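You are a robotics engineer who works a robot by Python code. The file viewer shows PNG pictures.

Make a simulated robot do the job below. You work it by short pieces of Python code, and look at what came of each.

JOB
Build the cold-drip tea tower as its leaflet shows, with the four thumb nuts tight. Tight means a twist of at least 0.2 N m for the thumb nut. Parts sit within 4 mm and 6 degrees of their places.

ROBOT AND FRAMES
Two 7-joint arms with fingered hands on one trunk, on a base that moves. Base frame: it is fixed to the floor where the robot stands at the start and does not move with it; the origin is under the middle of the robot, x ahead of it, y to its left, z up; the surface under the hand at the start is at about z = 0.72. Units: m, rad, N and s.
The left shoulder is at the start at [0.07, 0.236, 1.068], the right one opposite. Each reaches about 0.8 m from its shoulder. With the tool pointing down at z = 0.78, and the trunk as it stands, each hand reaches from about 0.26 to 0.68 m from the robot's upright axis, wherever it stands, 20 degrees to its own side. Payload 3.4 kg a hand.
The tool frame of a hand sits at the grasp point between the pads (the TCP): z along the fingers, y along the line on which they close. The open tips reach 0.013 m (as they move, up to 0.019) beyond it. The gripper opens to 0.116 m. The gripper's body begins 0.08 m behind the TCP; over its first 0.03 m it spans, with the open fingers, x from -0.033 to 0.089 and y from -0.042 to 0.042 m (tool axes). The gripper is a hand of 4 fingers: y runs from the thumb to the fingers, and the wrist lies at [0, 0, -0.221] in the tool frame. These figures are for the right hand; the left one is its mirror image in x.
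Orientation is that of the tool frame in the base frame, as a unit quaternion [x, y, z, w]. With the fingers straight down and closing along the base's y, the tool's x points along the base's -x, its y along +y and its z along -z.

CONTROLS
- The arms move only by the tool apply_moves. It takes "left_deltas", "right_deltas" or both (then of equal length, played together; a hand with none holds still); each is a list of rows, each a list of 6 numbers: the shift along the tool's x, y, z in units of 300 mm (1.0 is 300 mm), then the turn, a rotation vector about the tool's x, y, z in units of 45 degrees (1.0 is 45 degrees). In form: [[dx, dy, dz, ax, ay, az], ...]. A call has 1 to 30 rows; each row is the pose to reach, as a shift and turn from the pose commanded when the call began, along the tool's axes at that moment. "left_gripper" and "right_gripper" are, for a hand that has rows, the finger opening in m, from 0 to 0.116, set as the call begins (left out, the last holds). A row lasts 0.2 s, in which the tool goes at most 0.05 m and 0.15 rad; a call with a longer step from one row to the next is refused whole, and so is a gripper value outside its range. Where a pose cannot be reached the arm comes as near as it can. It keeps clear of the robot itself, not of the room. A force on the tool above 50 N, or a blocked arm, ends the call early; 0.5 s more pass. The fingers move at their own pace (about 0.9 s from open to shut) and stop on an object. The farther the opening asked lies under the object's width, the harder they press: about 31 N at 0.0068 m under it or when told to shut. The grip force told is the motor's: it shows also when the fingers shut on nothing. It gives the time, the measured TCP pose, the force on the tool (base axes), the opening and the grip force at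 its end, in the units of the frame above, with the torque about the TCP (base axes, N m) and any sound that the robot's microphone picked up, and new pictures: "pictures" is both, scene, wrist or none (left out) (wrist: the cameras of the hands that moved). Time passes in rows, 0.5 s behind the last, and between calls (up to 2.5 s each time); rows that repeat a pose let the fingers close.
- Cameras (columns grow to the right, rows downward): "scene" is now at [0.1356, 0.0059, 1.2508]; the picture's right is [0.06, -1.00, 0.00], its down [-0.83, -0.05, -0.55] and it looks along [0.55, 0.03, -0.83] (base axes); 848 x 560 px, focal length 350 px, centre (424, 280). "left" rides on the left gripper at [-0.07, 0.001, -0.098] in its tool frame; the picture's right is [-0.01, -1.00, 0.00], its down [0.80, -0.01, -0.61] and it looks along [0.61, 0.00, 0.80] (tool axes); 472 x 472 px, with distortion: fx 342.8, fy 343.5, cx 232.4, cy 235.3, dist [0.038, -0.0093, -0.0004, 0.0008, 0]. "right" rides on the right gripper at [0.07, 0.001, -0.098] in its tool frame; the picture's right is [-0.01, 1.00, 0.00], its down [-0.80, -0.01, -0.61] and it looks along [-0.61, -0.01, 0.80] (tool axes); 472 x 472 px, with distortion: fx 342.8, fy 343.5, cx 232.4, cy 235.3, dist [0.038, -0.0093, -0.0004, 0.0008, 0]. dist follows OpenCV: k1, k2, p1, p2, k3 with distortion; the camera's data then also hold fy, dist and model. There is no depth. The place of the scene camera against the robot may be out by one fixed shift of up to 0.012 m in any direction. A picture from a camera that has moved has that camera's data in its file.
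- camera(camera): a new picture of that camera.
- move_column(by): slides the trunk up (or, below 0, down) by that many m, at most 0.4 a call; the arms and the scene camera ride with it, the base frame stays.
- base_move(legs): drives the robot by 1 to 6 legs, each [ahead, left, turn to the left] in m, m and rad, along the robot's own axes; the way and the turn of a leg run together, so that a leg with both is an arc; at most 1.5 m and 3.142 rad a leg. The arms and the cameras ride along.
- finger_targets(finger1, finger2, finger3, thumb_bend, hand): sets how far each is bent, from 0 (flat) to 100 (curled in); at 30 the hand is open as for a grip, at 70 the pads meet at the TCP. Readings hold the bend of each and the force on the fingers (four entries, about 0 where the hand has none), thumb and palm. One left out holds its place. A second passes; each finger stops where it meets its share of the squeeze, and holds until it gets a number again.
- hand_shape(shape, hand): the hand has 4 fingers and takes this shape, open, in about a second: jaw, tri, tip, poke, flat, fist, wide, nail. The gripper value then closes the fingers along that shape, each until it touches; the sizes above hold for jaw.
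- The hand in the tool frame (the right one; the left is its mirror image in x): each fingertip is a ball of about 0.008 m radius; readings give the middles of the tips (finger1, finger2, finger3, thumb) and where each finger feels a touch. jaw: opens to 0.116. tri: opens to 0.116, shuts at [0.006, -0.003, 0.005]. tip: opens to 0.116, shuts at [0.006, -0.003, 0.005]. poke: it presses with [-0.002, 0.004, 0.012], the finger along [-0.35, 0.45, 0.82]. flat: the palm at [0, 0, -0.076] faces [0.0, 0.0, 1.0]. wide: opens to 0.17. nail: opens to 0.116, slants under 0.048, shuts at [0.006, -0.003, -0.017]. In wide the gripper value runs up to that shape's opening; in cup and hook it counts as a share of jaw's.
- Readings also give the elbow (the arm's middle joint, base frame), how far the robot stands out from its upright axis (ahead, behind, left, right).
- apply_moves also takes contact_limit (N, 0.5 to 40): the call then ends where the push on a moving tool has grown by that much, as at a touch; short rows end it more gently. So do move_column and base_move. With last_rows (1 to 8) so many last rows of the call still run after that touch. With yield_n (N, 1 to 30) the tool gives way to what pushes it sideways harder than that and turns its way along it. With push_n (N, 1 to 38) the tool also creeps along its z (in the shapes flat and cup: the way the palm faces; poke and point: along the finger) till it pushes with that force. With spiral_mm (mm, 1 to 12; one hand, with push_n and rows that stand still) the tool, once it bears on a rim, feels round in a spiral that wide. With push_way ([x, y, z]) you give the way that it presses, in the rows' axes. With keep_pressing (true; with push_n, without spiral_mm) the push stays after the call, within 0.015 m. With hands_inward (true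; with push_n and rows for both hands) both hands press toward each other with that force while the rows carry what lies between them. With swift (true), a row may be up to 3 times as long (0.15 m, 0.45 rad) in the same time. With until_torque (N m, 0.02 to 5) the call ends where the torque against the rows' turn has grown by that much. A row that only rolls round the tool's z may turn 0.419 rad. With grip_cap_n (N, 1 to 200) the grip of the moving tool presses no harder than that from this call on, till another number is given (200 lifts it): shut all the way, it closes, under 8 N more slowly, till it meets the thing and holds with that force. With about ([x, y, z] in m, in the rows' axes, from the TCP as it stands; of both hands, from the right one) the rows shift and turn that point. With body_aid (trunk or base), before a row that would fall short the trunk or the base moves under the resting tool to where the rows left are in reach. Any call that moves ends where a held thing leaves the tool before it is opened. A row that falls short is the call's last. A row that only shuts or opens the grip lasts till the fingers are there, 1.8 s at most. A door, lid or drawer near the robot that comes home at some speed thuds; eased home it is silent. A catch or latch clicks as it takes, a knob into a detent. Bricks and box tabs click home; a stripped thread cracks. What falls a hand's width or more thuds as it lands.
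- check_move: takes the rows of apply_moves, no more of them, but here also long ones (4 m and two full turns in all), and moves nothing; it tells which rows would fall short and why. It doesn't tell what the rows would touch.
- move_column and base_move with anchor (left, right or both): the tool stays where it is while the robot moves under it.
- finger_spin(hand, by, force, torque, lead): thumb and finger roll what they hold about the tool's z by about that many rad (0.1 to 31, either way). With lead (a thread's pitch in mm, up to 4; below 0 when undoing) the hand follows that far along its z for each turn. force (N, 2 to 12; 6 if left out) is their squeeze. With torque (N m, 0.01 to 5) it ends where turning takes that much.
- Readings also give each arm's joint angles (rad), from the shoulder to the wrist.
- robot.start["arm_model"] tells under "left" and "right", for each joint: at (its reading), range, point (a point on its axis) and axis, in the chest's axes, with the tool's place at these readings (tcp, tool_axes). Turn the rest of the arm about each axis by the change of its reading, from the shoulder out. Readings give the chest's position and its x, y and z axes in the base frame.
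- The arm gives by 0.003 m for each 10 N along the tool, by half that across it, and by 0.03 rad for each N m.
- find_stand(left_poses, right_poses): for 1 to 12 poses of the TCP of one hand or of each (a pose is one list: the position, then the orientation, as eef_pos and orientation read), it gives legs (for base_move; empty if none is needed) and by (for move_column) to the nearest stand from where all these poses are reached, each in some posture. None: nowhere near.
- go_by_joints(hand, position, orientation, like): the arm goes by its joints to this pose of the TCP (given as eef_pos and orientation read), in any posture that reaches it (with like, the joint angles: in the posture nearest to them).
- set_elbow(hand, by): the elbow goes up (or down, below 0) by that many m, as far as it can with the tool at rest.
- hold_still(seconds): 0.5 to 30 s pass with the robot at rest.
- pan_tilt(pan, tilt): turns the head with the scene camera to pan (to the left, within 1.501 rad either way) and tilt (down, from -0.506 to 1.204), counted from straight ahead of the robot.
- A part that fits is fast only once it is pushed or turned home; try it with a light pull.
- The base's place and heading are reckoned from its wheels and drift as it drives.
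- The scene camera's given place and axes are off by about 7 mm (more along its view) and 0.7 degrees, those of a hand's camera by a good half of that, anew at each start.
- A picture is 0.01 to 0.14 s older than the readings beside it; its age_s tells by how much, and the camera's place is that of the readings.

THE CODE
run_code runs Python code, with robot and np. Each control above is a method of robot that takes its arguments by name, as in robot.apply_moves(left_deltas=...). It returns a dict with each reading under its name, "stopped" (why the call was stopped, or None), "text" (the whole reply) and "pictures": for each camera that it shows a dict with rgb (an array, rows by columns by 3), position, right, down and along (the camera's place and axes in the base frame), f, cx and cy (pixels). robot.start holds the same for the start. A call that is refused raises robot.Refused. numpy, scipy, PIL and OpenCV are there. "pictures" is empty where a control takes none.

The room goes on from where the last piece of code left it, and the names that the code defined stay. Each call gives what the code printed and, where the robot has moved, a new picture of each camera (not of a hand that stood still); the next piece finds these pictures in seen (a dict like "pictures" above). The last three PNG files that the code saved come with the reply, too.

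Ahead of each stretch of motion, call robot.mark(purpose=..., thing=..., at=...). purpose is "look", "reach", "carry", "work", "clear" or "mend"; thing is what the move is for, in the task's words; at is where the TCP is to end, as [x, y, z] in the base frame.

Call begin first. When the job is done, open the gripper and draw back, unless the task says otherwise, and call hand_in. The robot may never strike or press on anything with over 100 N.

Request:
begin()

```text
The code runs in /workdir/runs/start0.
clock: 0.0
left_eef_pos: [0.4332, 0.3521, 1.0249]
left_orientation: [-0.001, 1.0, -0.002, -0.001]
left_wrist_force: [-0.3, -0.1, 0.3]
left_ft_torque: [-0.01, 0.04, 0.04]
left_finger_gap: 0.116
left_grip_force: 0.0
left_shape: jaw
left_bend: [30.0, 30.0, 30.0, 30.0]
left_finger forces: [0.1, 0.0, 0.1, 0.0, 0.0, 0.0]
left_fingertips: [[-0.0189, 0.0659, 0.0056], [0.0191, 0.0662, 0.0054], [0.0187, -0.0661, 0.0052], [-0.0191, -0.0653, 0.0048]]
left_joint angles: [1.888, 1.192, -1.395, 1.731, 1.777, -2.012, 2.166]
left_elbow: [0.1888, 0.4787, 1.1119]
right_eef_pos: [0.5526, -0.137, 1.0224]
right_orientation: [0.0, 1.0, -0.001, 0.0]
right_wrist_force: [0.3, 0.0, 2.1]
right_ft_torque: [-0.05, 0.01, 0.0]
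right_finger_gap: 0.1159
right_grip_force: 0.0
right_shape: jaw
right_bend: [30.0, 30.0, 30.0, 30.0]
right_finger forces: [0.1, 0.0, 0.0, 0.0, 0.0, 0.0]
right_fingertips: [[0.0182, 0.0658, 0.0051], [-0.0186, 0.0658, 0.0057], [-0.0189, -0.066, 0.0057], [0.019, -0.0659, 0.0045]]
right_joint angles: [1.712, 0.363, -1.192, 1.121, 1.501, -2.012, -0.803]
right_elbow: [0.3298, -0.3097, 1.1127]
trunk travel left (down, up): [-0.575, 0.365]
robot x, y, heading: [0.0012, -0.0016, 0.001]
stands out: [0.603, 0.263, 0.546, 0.383]
chest position: [0.0033, 0.0007, 1.0687]
chest axes: [[1.0, 0.0, -0.003], [0.0, 1.0, -0.0009], [0.003, 0.0009, 1.0]]
head pan, tilt: [0.058, 0.981]
at 0 s; pictures: scene, right, left
```

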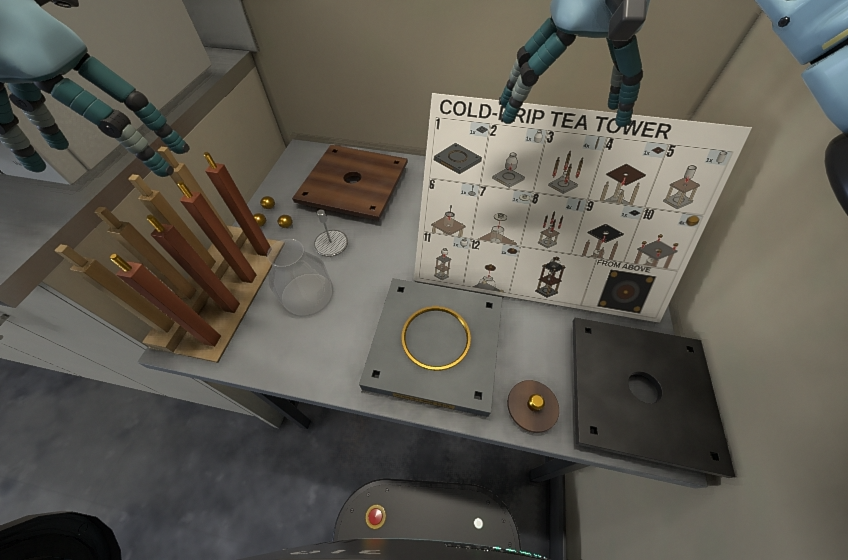

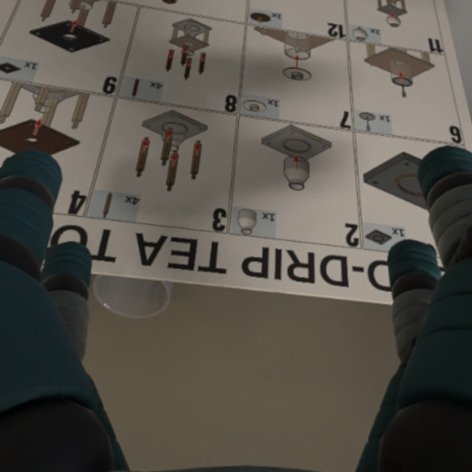

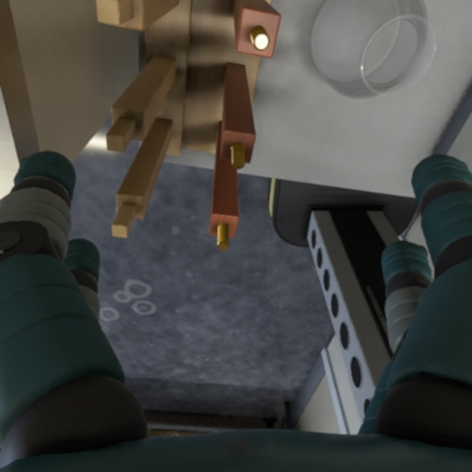

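```python
from PIL import Image
import cv2, json
print(robot.start.keys())
P=robot.start['pictures']
for k,v in P.items():
    print(k,{a:(b if a!='rgb' else b.shape) for a,b in v.items()})
print(robot.start['arm_model'])
def save(img,name,box=None,s=1):
    im=Image.fromarray(np.asarray(img).astype(np.uint8))
    if box: im=im.crop(box)
    im=im.resize((int(im.width*s),int(im.height*s)),Image.LANCZOS)
    im.save(name)
save(P['scene']['rgb'],'a.png',(410,85,760,330),4)
save(P['scene']['rgb'],'b.png',(40,120,420,380),4)
save(np.rot90(P['right']['rgb'],2),'c.png',None,3)
```

```text
dict_keys(['stopped', 'text', 'clock', 'left_eef_pos', 'left_orientation', 'left_wrist_force', 'left_ft_torque', 'left_finger_gap', 'left_grip_force', 'left_shape', 'left_bend', 'left_finger forces', 'left_fingertips', 'left_joint angles', 'left_elbow', 'right_eef_pos', 'right_orientation', 'right_wrist_force', 'right_ft_torque', 'right_finger_gap', 'right_grip_force', 'right_shape', 'right_bend', 'right_finger forces', 'right_fingertips', 'right_joint angles', 'right_elbow', 'trunk travel left (down, up)', 'robot x, y, heading', 'stands out', 'chest position', 'chest axes', 'head pan, tilt', 'pictures', 'arm_model'])
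scene {'position': array([0.1356, 0.0059, 1.2508]), 'right': array([ 5.810e-02, -9.983e-01,  7.000e-04]), 'down': array([-0.831 , -0.0488, -0.5541]), 'along': array([ 0.5532,  0.0316, -0.8324]), 'f': 349.7, 'cx': 424.0, 'cy': 280.0, 'age_s': 0.019, 'rgb': (560, 848, 3)}
right {'position': array([ 0.4822, -0.1351,  1.1188]), 'right': array([ 0.0087,  1.    , -0.0023]), 'down': array([ 0.7953, -0.0055,  0.6063]), 'along': array([ 0.6062, -0.0072, -0.7953]), 'f': 342.8, 'cx': 232.4, 'cy': 235.3, 'fy': 343.5, 'dist': array([ 0.038 , -0.0093, -0.0004,  0.0008,  0.    ]), 'model': 'radial', 'age_s': 0.037, 'rgb': (472, 472, 3)}
left {'position': array([0.503 , 0.3515, 1.1229]), 'right': array([ 9.e-03, -1.e+00,  6.e-04]), 'down': array([-0.7943, -0.0068,  0.6075]), 'along': array([-0.6074, -0.006 , -0.7944]), 'f': 342.8, 'cx': 232.4, 'cy': 235.3, 'fy': 343.5, 'dist': array([ 0.038 , -0.0093, -0.0004,  0.0008,  0.    ]), 'model': 'radial', 'age_s': 0.023, 'rgb': (472, 472, 3)}
{'left': {'at': [1.88792, 1.19258, -1.39417, 1.73084, 1.77657, -2.01167, 2.16578], 'range': [[-1.15192, 2.96706], [-0.40143, 2.56563], [-2.56563, 2.56563], [0.03491, 2.51327], [-2.86234, 2.86234], [-2.00713, 2.00713], [-3.00197, 3.00197]], 'point': [[0.0668, 0.1682, 0.0004], [0.0668, 0.2351, 0.0005], [0.0956, 0.3114, 0.0101], [0.186, 0.4788, 0.0455], [0.2722, 0.4542, 0.0927], [0.4263, 0.3495, 0.1814], [0.4266, 0.3496, 0.1264]], 'axis': [[0.0, -1.0, -0.0009], [-0.3147, -0.0009, 0.9492], [-0.3505, -0.9292, -0.117], [0.4648, -0.0641, -0.8831], [-0.7468, 0.5073, -0.43], [-0.5605, -0.8281, -0.0035], [-0.0049, -0.0009, 1.0]], 'slides': [False, False, False, False, False, False, False], 'tcp': [0.4274, 0.3497, -0.04], 'tool_axes': [[-1.0, 0.0, -0.0049], [0.0, 1.0, 0.0009], [0.0049, 0.0009, -1.0]]}, 'right': {'at':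 [1.71164, 0.36216, -1.19206, 1.12102, 1.50046, -2.01236, -0.8032], 'range': [[-1.15192, 2.96706], [-0.40143, 2.56563], [-2.56563, 2.56563], [0.03491, 2.51327], [-2.86234, 2.86234], [-2.00713, 2.00713], [-3.00197, 3.00197]], 'point': [[0.0668, -0.1701, 0.0001], [0.0668, -0.237, 0.0001], [0.1428, -0.2661, 0.011], [0.3278, -0.3091, 0.0485], [0.4112, -0.2681, 0.0886], [0.5449, -0.1385, 0.1776], [0.5452, -0.1385, 0.1226]], 'axis': [[0.0, -1.0, -0.0009], [0.1433, 0.0009, -0.9897], [0.9255, -0.3545, 0.1337], [-0.2628, -0.3466, 0.9004], [0.6481, 0.628, 0.4309], [0.6946, -0.7194, 0.0038], [0.0054, 0.0, -1.0]], 'slides': [False, False, False, False, False, False, False], 'tcp': [0.5461, -0.1385, -0.0438], 'tool_axes': [[-1.0, -0.0003, -0.0054], [-0.0003, 1.0, -0.0001], [0.0054, 0.0, -1.0]]}}
at 0 s; pictures: a.png, b.png, c.png
```

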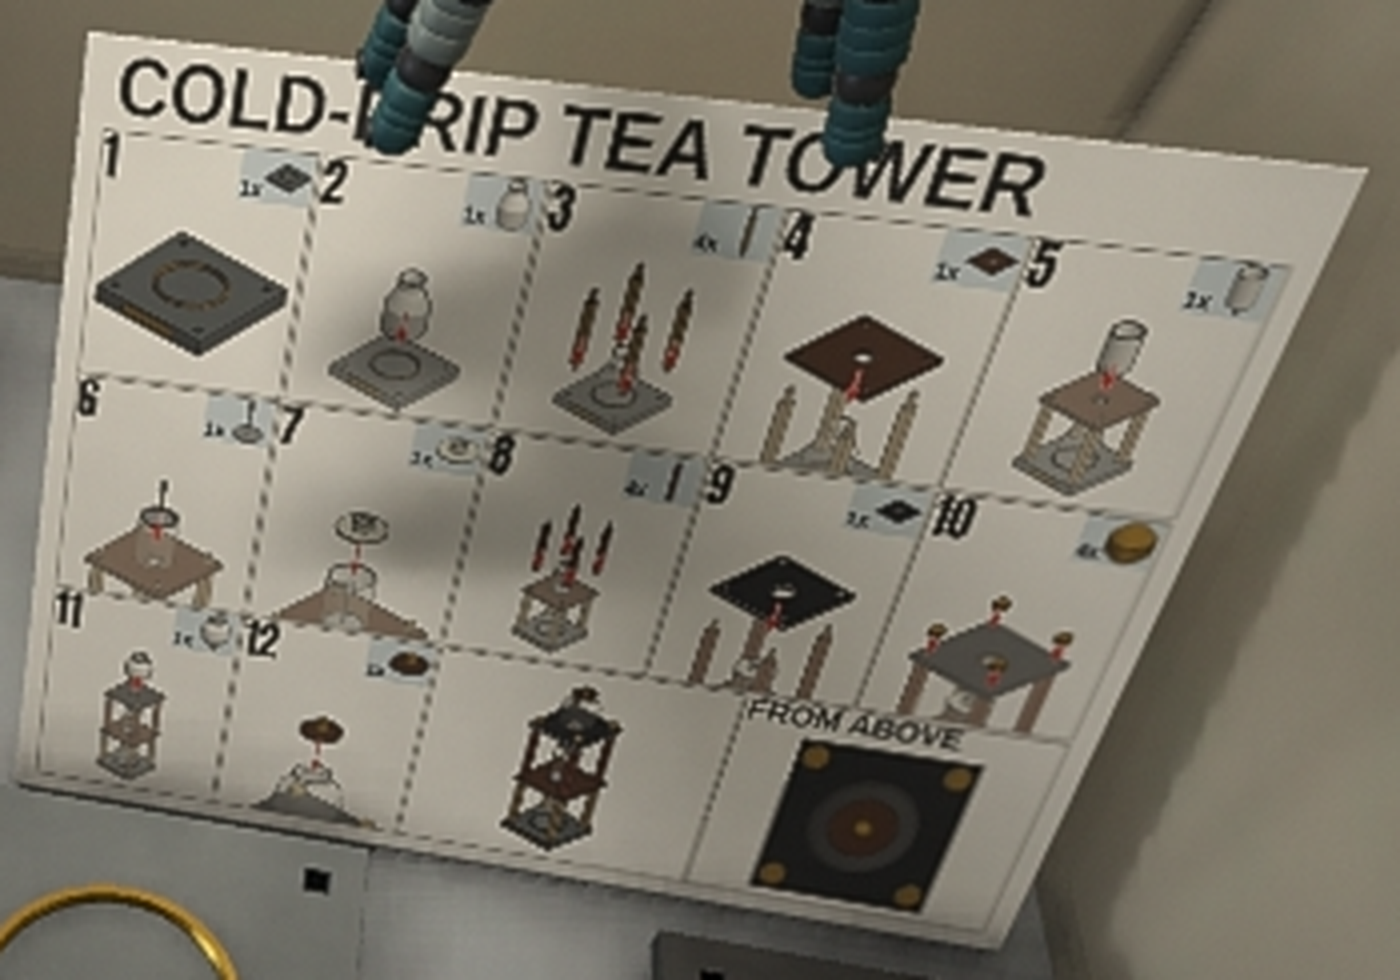

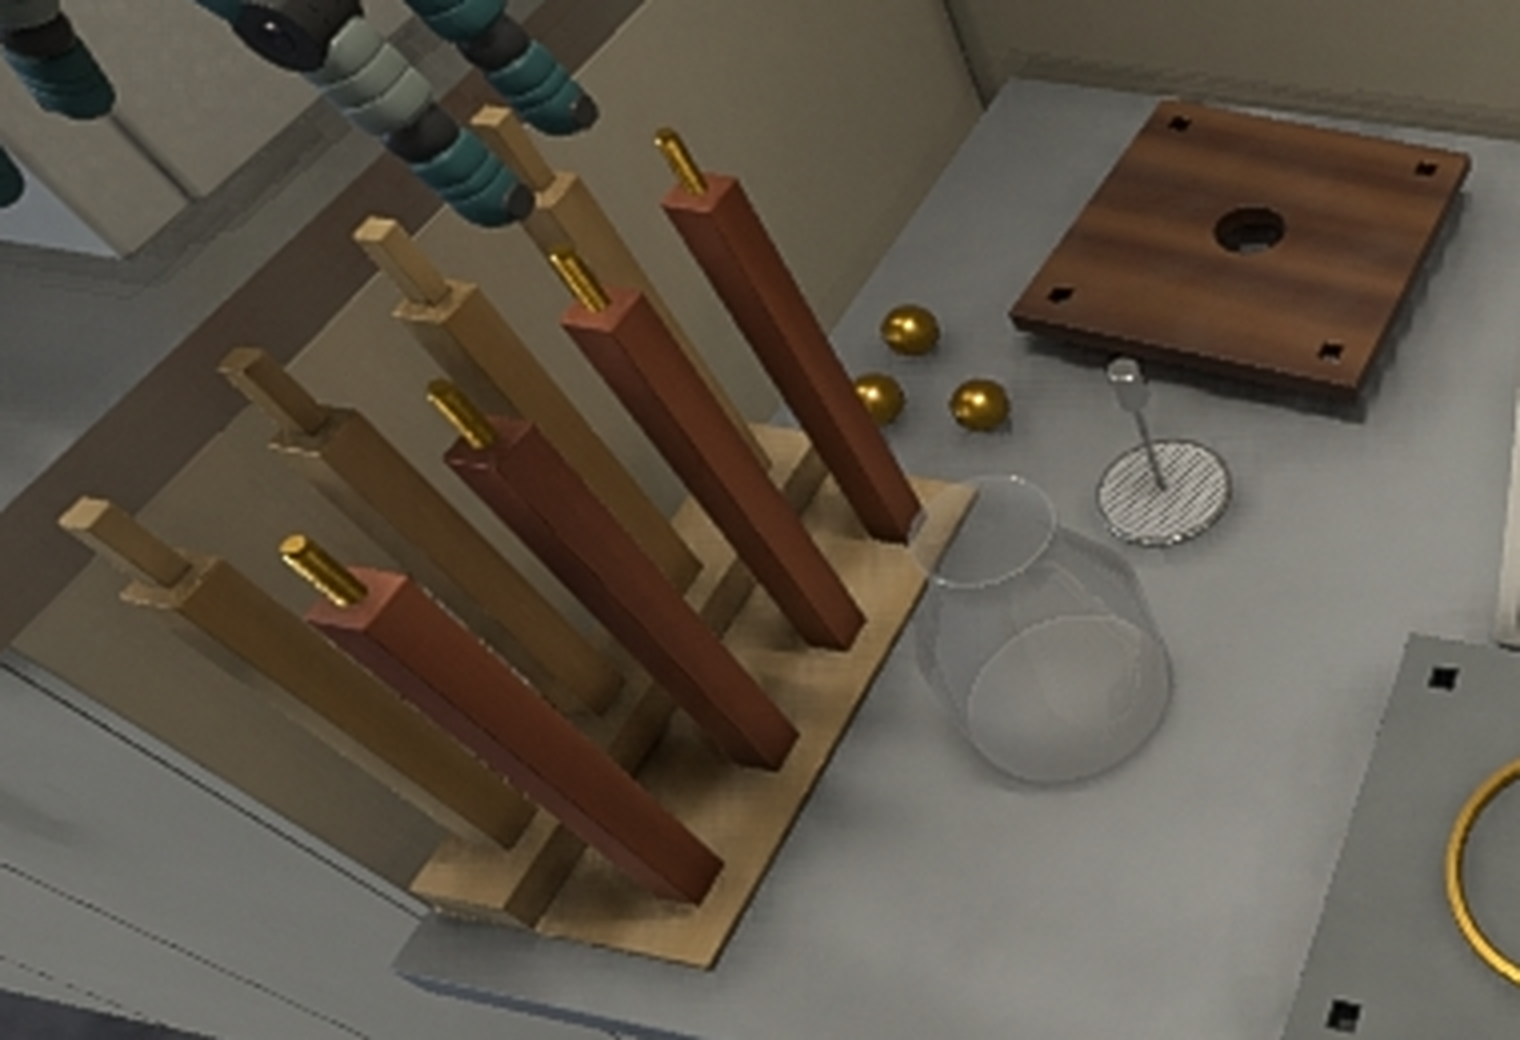

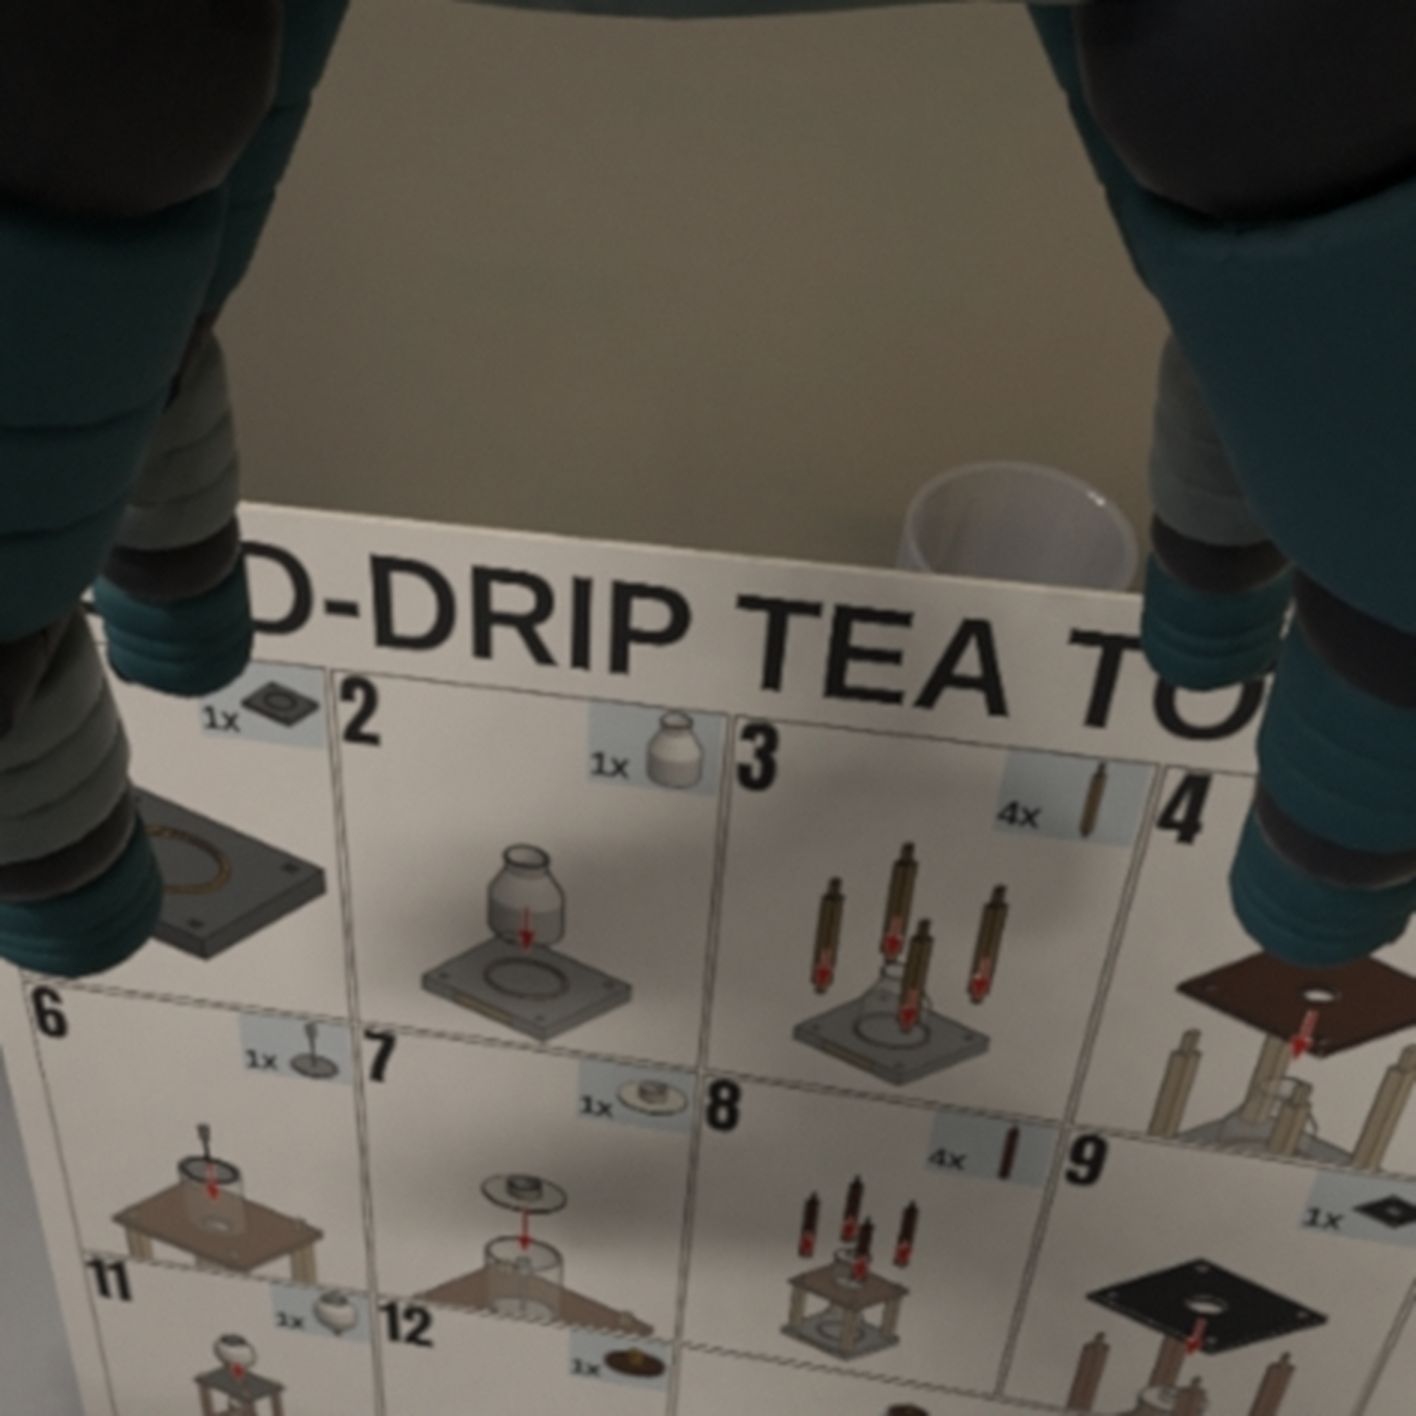

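```python
def ray(p,u,v):
    if 'dist' in p:
        K=np.array([[p['f'],0,p['cx']],[0,p['fy'],p['cy']],[0,0,1.]])
        x,y=cv2.undistortPoints(np.array([[[u,v]]],float),K,np.array(p['dist'],float))[0,0]
    else:
        x=(u-p['cx'])/p['f']; y=(v-p['cy'])/p['f']
    d=np.array(p['along'])+x*np.array(p['right'])+y*np.array(p['down'])
    return np.array(p['position'],float),d/np.linalg.norm(d)
def onz(p,u,v,z):
    o,d=ray(p,u,v); return o+d*(z-o[2])/d[2]
def proj(p,X):
    X=np.atleast_2d(np.array(X,float))-np.array(p['position'])
    c=np.stack([X@np.array(p['right']),X@np.array(p['down']),X@np.array(p['along'])],1)
    x=c[:,0]/c[:,2]; y=c[:,1]/c[:,2]
    if 'dist' in p:
        k1,k2,p1,p2,k3=p['dist']; r2=x*x+y*y
        f=1+k1*r2+k2*r2*r2+k3*r2**3
        xd=x*f+2*p1*x*y+p2*(r2+2*x*x); yd=y*f+p1*(r2+2*y*y)+2*p2*x*y
        return np.stack([p['f']*xd+p['cx'],p['fy']*yd+p['cy']],1)
    return np.stack([p['f']*x+p['cx'],p['f']*y+p['cy']],1)
def tri(obs):
    A=np.zeros((3,3));b=np.zeros(3);rs=[]
    for p,u,v in obs:
        o,d=ray(p,u,v); M=np.eye(3)-np.outer(d,d); A+=M; b+=M@o; rs.append((o,M))
    X=np.linalg.solve(A,b)
    return X,[round(float(np.linalg.norm(M@(X-o))),4) for o,M in rs]
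np.set_printoptions(precision=4,suppress=True,linewidth=160)
S0=P['scene'];L0=P['left'];R0=P['right']
for n,(u,v,z) in dict(t1=(140,362,.72),t2=(294,139,.72),t3=(720,484,.72),t4=(672,322,.72),b1=(401,289,.74),b2=(489,305,.74),b3=(478,395,.74),b4=(376,373,.74),ring=(436,338,.74),lid=(533,405,.725),top=(645,387,.735),mid=(352,177,.735),carafe=(307,294,.72),filt=(331,243,.72),n1=(267,202,.73),n2=(285,221,.73),n3=(259,219,.73),lf1=(415,281,.72),lf2=(660,322,.72)).items():
    print(n,onz(S0,u,v,z))
print('leaflet tops')
print(tri([(S0,509,115),(R0,472-690/3,472-610/3)]))
print('studs')
print(tri([(S0,113.5,256.5),(L0,222,243)]))
print(tri([(S0,150,217),(L0,238,162)]))
print(tri([(S0,180,184),(L0,260,41)]))
print(tri([(S0,61,248),(L0,119,231)]))
print(tri([(S0,100,210),(L0,117,143)]))
save(L0['rgb'],'a.png',None,3)
save(P['scene']['rgb'],'b.png',(340,260,760,500),4)
```

```text
t1 [0.3071 0.4639 0.72  ]
t2 [0.8907 0.3739 0.72  ]
t3 [ 0.1896 -0.381   0.72  ]
t4 [ 0.4278 -0.3972  0.72  ]
b1 [0.4541 0.0638 0.74  ]
b2 [ 0.4312 -0.0863  0.74  ]
b3 [ 0.2811 -0.0639  0.74  ]
b4 [0.3046 0.087  0.74  ]
ring [ 0.3663 -0.      0.74  ]
lid [ 0.2756 -0.1457  0.725 ]
top [ 0.3085 -0.3104  0.735 ]
mid [0.7413 0.1997 0.735 ]
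carafe [0.4464 0.2317 0.72  ]
filt [0.5647 0.2132 0.72  ]
n1 [0.6589 0.3663 0.73  ]
n2 [0.6079 0.3135 0.73  ]
n3 [0.6102 0.3676 0.73  ]
lf1 [0.4852 0.0423 0.72  ]
lf2 [ 0.4266 -0.3769  0.72  ]
leaflet tops
(array([ 0.6837, -0.116 ,  0.9148]), [0.016, 0.016])
studs
(array([0.3536, 0.36  , 0.9408]), [0.0039, 0.0039])
(array([0.4144, 0.3498, 0.9412]), [0.0033, 0.0033])
(array([0.4747, 0.3408, 0.9411]), [0.0032, 0.0032])
(array([0.3624, 0.4287, 0.9389]), [0.0032, 0.0032])
(array([0.4236, 0.4184, 0.9388]), [0.0038, 0.0038])
at 0 s; pictures: a.png, b.png
```

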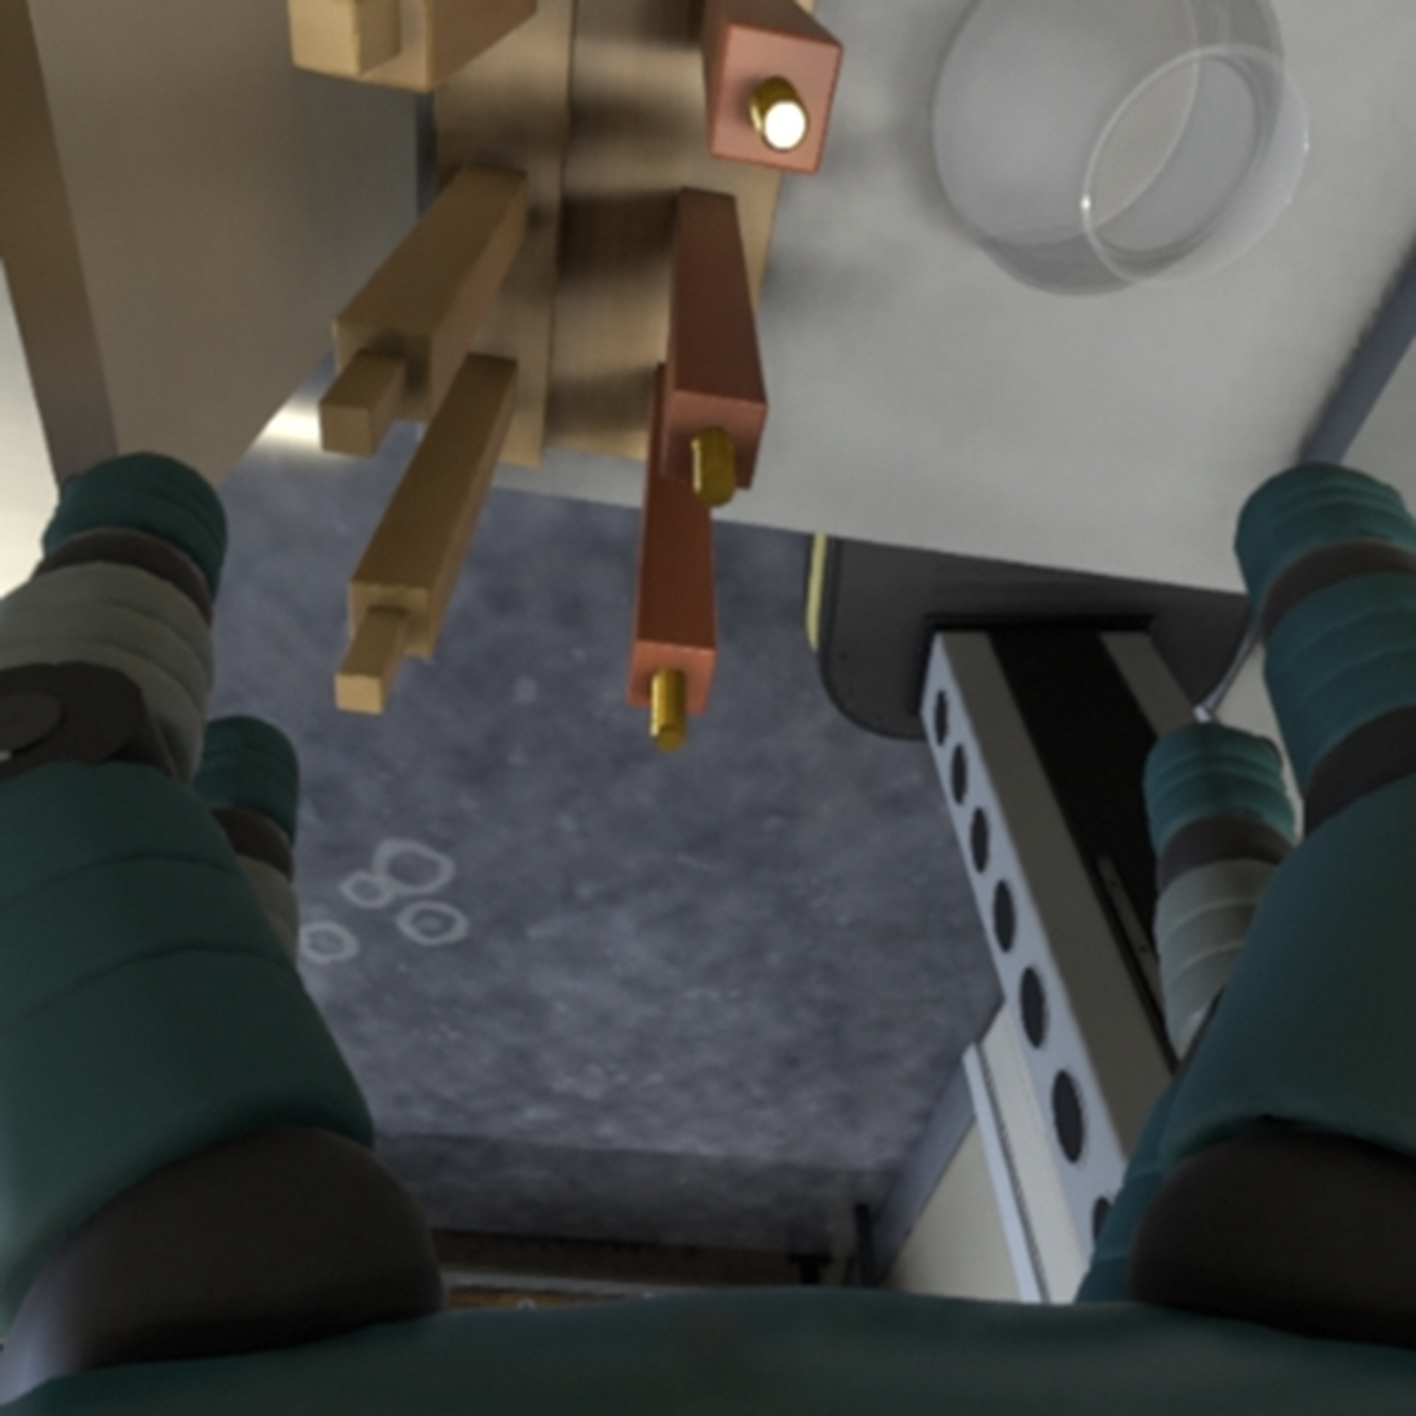

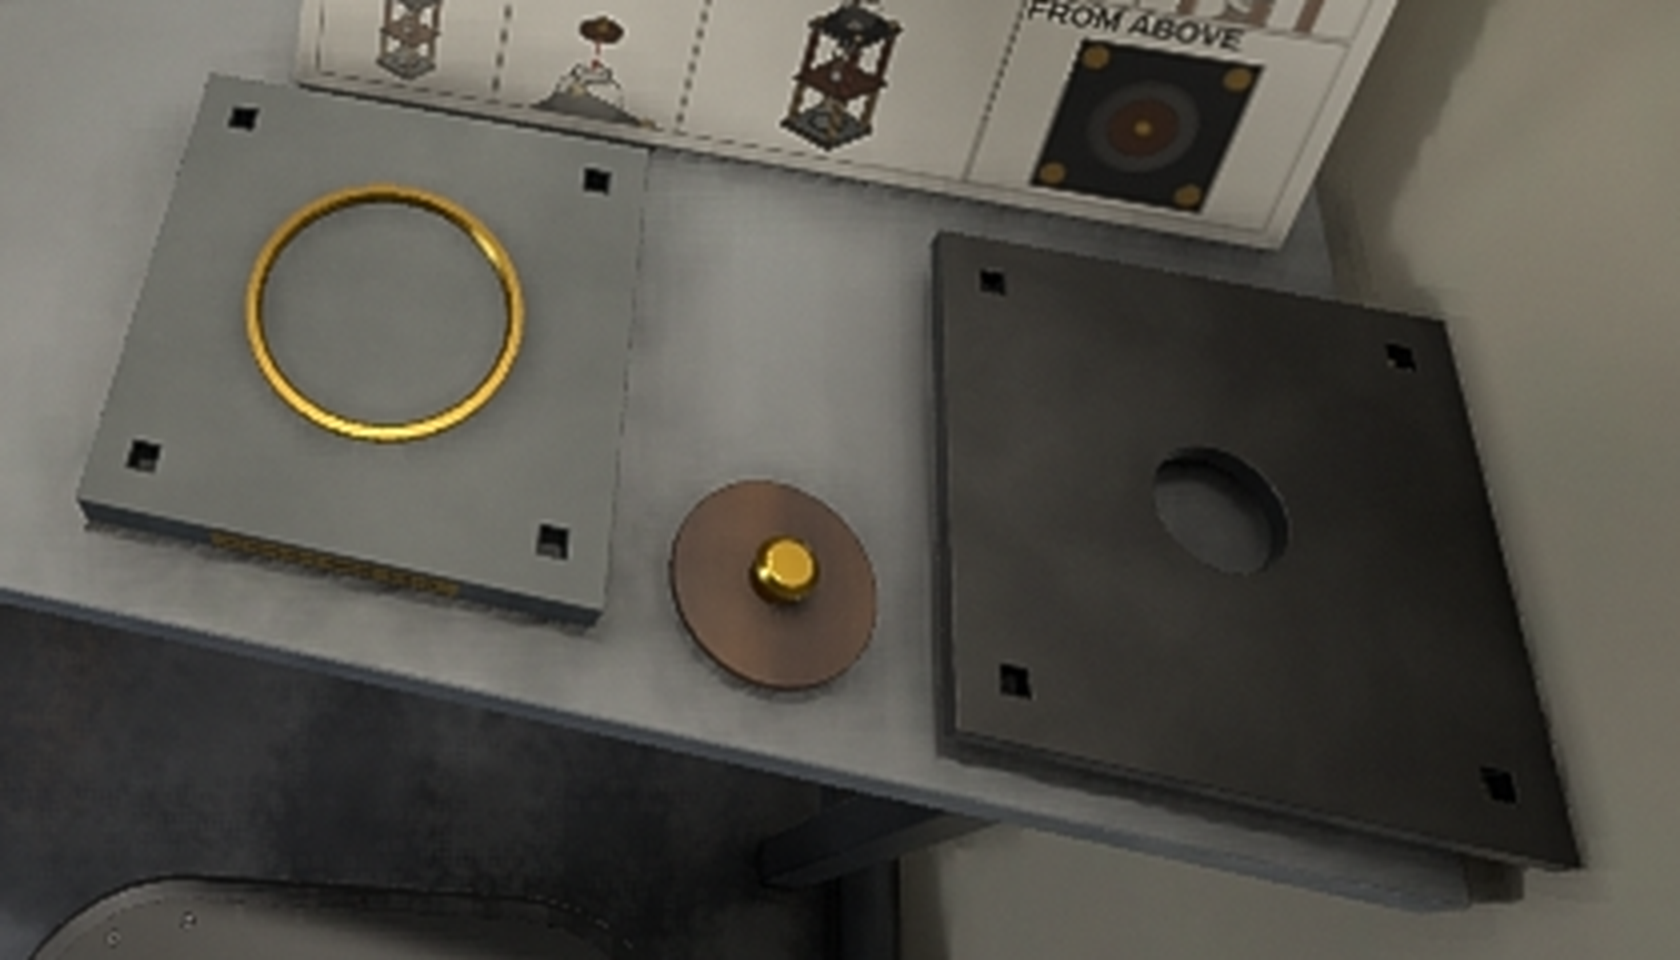

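```python
from scipy.optimize import least_squares
from scipy.spatial.transform import Rotation as Rot
pix=np.array([[414.5,281],[659.5,322],[751.5,127.5],[432,93]])
def lf(p):
    x,y,yaw,lean,w,h=p
    e=np.array([np.sin(yaw),-np.cos(yaw),0]); f=np.array([np.cos(yaw),np.sin(yaw),0])
    up=f*np.sin(lean)+np.array([0,0,np.cos(lean)])
    o=np.array([x,y,0.722])
    return np.array([o,o+w*e,o+w*e+h*up,o+h*up])
r=least_squares(lambda p:(proj(S0,lf(p))-pix).ravel(),[.48,.04,-.14,.3,.42,.3])
print(r.x,r.fun); LF=lf(r.x); print(LF)
print(proj(R0,LF))
H=cv2.getPerspectiveTransform(np.float32([[0,1060],[1500,1060],[1500,0],[0,0]]),np.float32(pix))
im=cv2.warpPerspective(S0['rgb'],H,(1500,1060),flags=cv2.INTER_CUBIC|cv2.WARP_INVERSE_MAP)
save(im,'a.png')
```

```text
[ 0.4837  0.0439 -0.1378  0.5309  0.4224  0.302 ] [-0.4475  0.036  -0.0773 -0.115   0.0873 -0.1371  0.3229  0.2201]
[[ 0.4837  0.0439  0.722 ]
 [ 0.4257 -0.3745  0.722 ]
 [ 0.5771 -0.3955  0.9824]
 [ 0.6351  0.0229  0.9824]]
[[ 433.8219  -34.1938]
 [ -67.4021 -122.7027]
 [-315.0178  222.7345]
 [ 512.2127  302.0219]]
at 0 s; pictures: a.png
```

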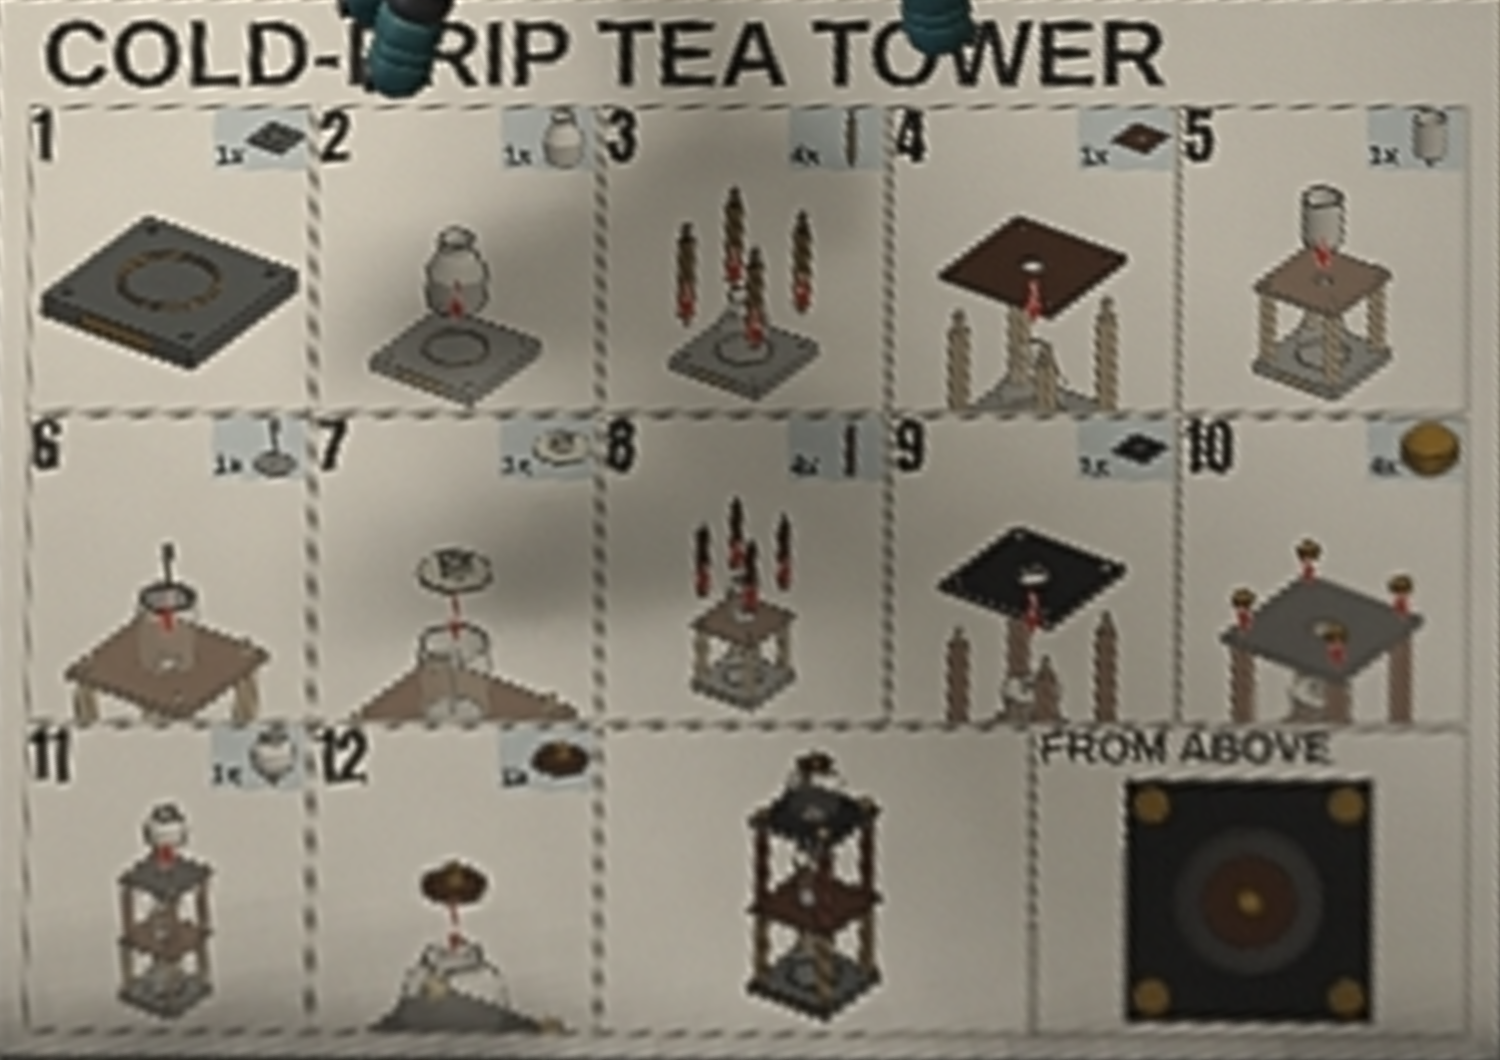

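```python
robot.mark(purpose="look",thing="parts behind the leaflet",at=[0.553,-0.137,1.242])
r=robot.move_column(by=0.22)
print(r['text'])
```

```text
clock: 3.4
left_eef_pos: [0.4335, 0.3527, 1.2451]
left_orientation: [-0.001, 1.0, -0.002, -0.002]
left_wrist_force: [0.3, 0.0, -0.4]
left_ft_torque: [0.04, 0.0, 0.02]
left_finger_gap: 0.116
left_grip_force: 0.0
left_shape: jaw
left_bend: [30.0, 30.0, 30.0, 30.0]
left_finger forces: [0.1, 0.1, 0.0, 0.1, 0.0, 0.1]
left_fingertips: [[-0.0189, 0.0659, 0.0056], [0.0191, 0.0662, 0.0054], [0.0187, -0.0661, 0.0052], [-0.0191, -0.0653, 0.0048]]
left_joint angles: [1.904, 1.19, -1.407, 1.726, 1.784, -2.014, 2.164]
left_elbow: [0.1899, 0.4797, 1.3324]
right_eef_pos: [0.5525, -0.136, 1.24]
right_orientation: [0.0, 1.0, -0.002, -0.001]
right_wrist_force: [0.7, -0.6, -0.6]
right_ft_torque: [0.01, 0.0, 0.01]
right_finger_gap: 0.1159
right_grip_force: 0.0
right_shape: jaw
right_bend: [30.0, 30.0, 30.0, 30.0]
right_finger forces: [0.0, 0.1, 0.0, 0.0, 0.0, 0.0]
right_fingertips: [[0.0182, 0.0658, 0.0051], [-0.0186, 0.0658, 0.0057], [-0.0189, -0.066, 0.0057], [0.019, -0.0659, 0.0045]]
right_joint angles: [1.719, 0.358, -1.196, 1.114, 1.504, -2.016, -0.805]
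right_elbow: [0.3318, -0.3046, 1.336]
trunk travel left (down, up): [-0.795, 0.145]
robot x, y, heading: [0.0012, -0.0016, 0.001]
stands out: [0.604, 0.263, 0.546, 0.381]
chest position: [0.003, 0.002, 1.2856]
chest axes: [[1.0, 0.0, -0.0032], [0.0, 1.0, -0.001], [0.0032, 0.001, 1.0]]
head pan, tilt: [0.058, 0.981]
at 3 s; pictures: scene, right, left
```

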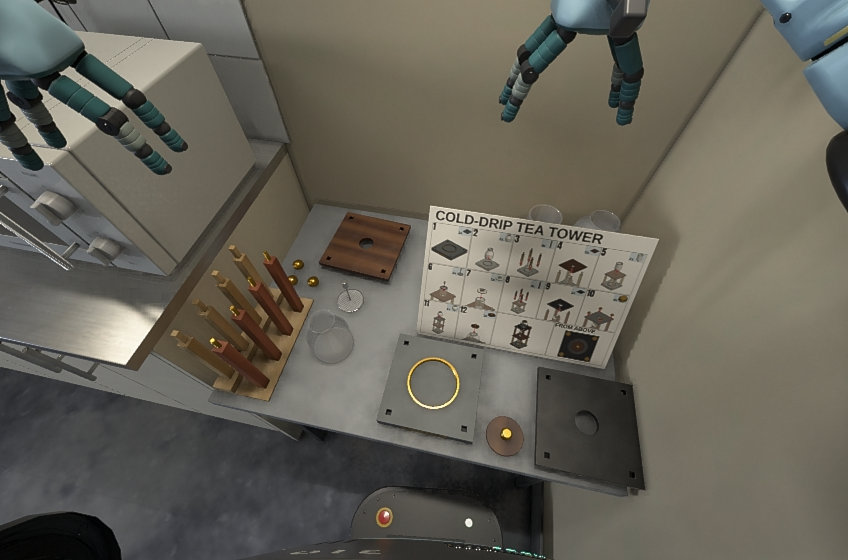

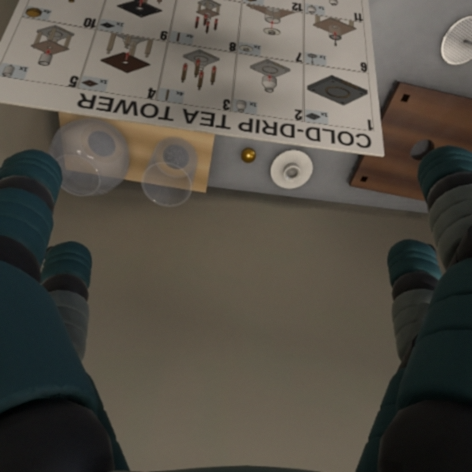

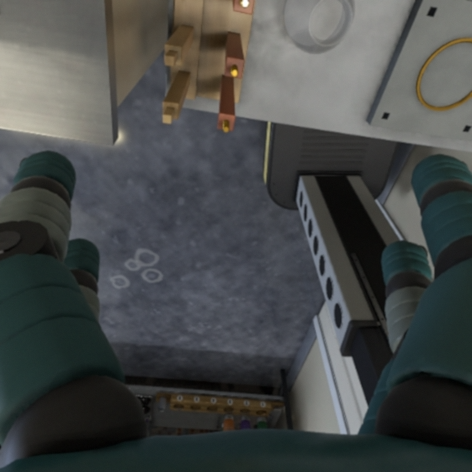

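```python
S1=seen['scene'];L1=seen['left'];R1=seen['right']
from PIL import ImageDraw
def grid(p,name,box,s,pts=None,step=10,gain=1.0,lines=None):
    img=p['rgb'] if isinstance(p,dict) else p
    a=np.clip(np.asarray(img).astype(float)*gain,0,255).astype(np.uint8)
    x0,y0,x1,y1=box
    im=Image.fromarray(a).crop(box).resize((int((x1-x0)*s),int((y1-y0)*s)),Image.BICUBIC)
    d=ImageDraw.Draw(im)
    f=lambda u,v:((u-x0+.5)*s,(v-y0+.5)*s)
    for x in range(-(-x0//step)*step,x1,step):
        X=f(x,0)[0]; d.line([X,0,X,8],fill=(255,255,0)); d.text((X+2,8),str(x),fill=(255,255,0))
    for y in range(-(-y0//step)*step,y1,step):
        Y=f(0,y)[1]; d.line([0,Y,8,Y],fill=(255,255,0)); d.text((10,Y-5),str(y),fill=(255,255,0))
    if pts is not None:
        for u,v in pts:
            X,Y=f(u,v); d.ellipse([X-2,Y-2,X+2,Y+2],outline=(0,255,0))
    if lines is not None:
        for l in lines:
            d.line([f(u,v) for u,v in l],fill=(0,255,0))
    im.save(name)
grid(R1,'a.png',(30,80,230,230),7,gain=1.5)
grid(R1,'b.png',(220,0,472,230),6,gain=1.4)
grid(S1,'c.png',(160,190,440,410),5.5)
for k in (S1,L1,R1): print({a:b for a,b in k.items() if a!='rgb'})
```

```text
{'position': array([0.1367, 0.0062, 1.4681]), 'right': array([ 0.0581, -0.9983,  0.0008]), 'down': array([-0.8311, -0.0488, -0.5539]), 'along': array([ 0.553 ,  0.0315, -0.8326]), 'f': 349.7, 'cx': 424.0, 'cy': 280.0, 'age_s': 0.034}
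{'position': array([0.5048, 0.353 , 1.3423]), 'right': array([ 0.0082, -1.    ,  0.002 ]), 'down': array([-0.7933, -0.0053,  0.6087]), 'along': array([-0.6087, -0.0066, -0.7934]), 'f': 342.8, 'cx': 232.4, 'cy': 235.3, 'fy': 343.5, 'dist': array([ 0.038 , -0.0093, -0.0004,  0.0008,  0.    ]), 'model': 'radial', 'age_s': 0.039}
{'position': array([ 0.4836, -0.1349,  1.3381]), 'right': array([ 0.0086,  1.    , -0.0018]), 'down': array([ 0.7966, -0.0057,  0.6044]), 'along': array([ 0.6044, -0.0067, -0.7966]), 'f': 342.8, 'cx': 232.4, 'cy': 235.3, 'fy': 343.5, 'dist': array([ 0.038 , -0.0093, -0.0004,  0.0008,  0.    ]), 'model': 'radial', 'age_s': 0.019}
at 3 s; pictures: a.png, b.png, c.png
```

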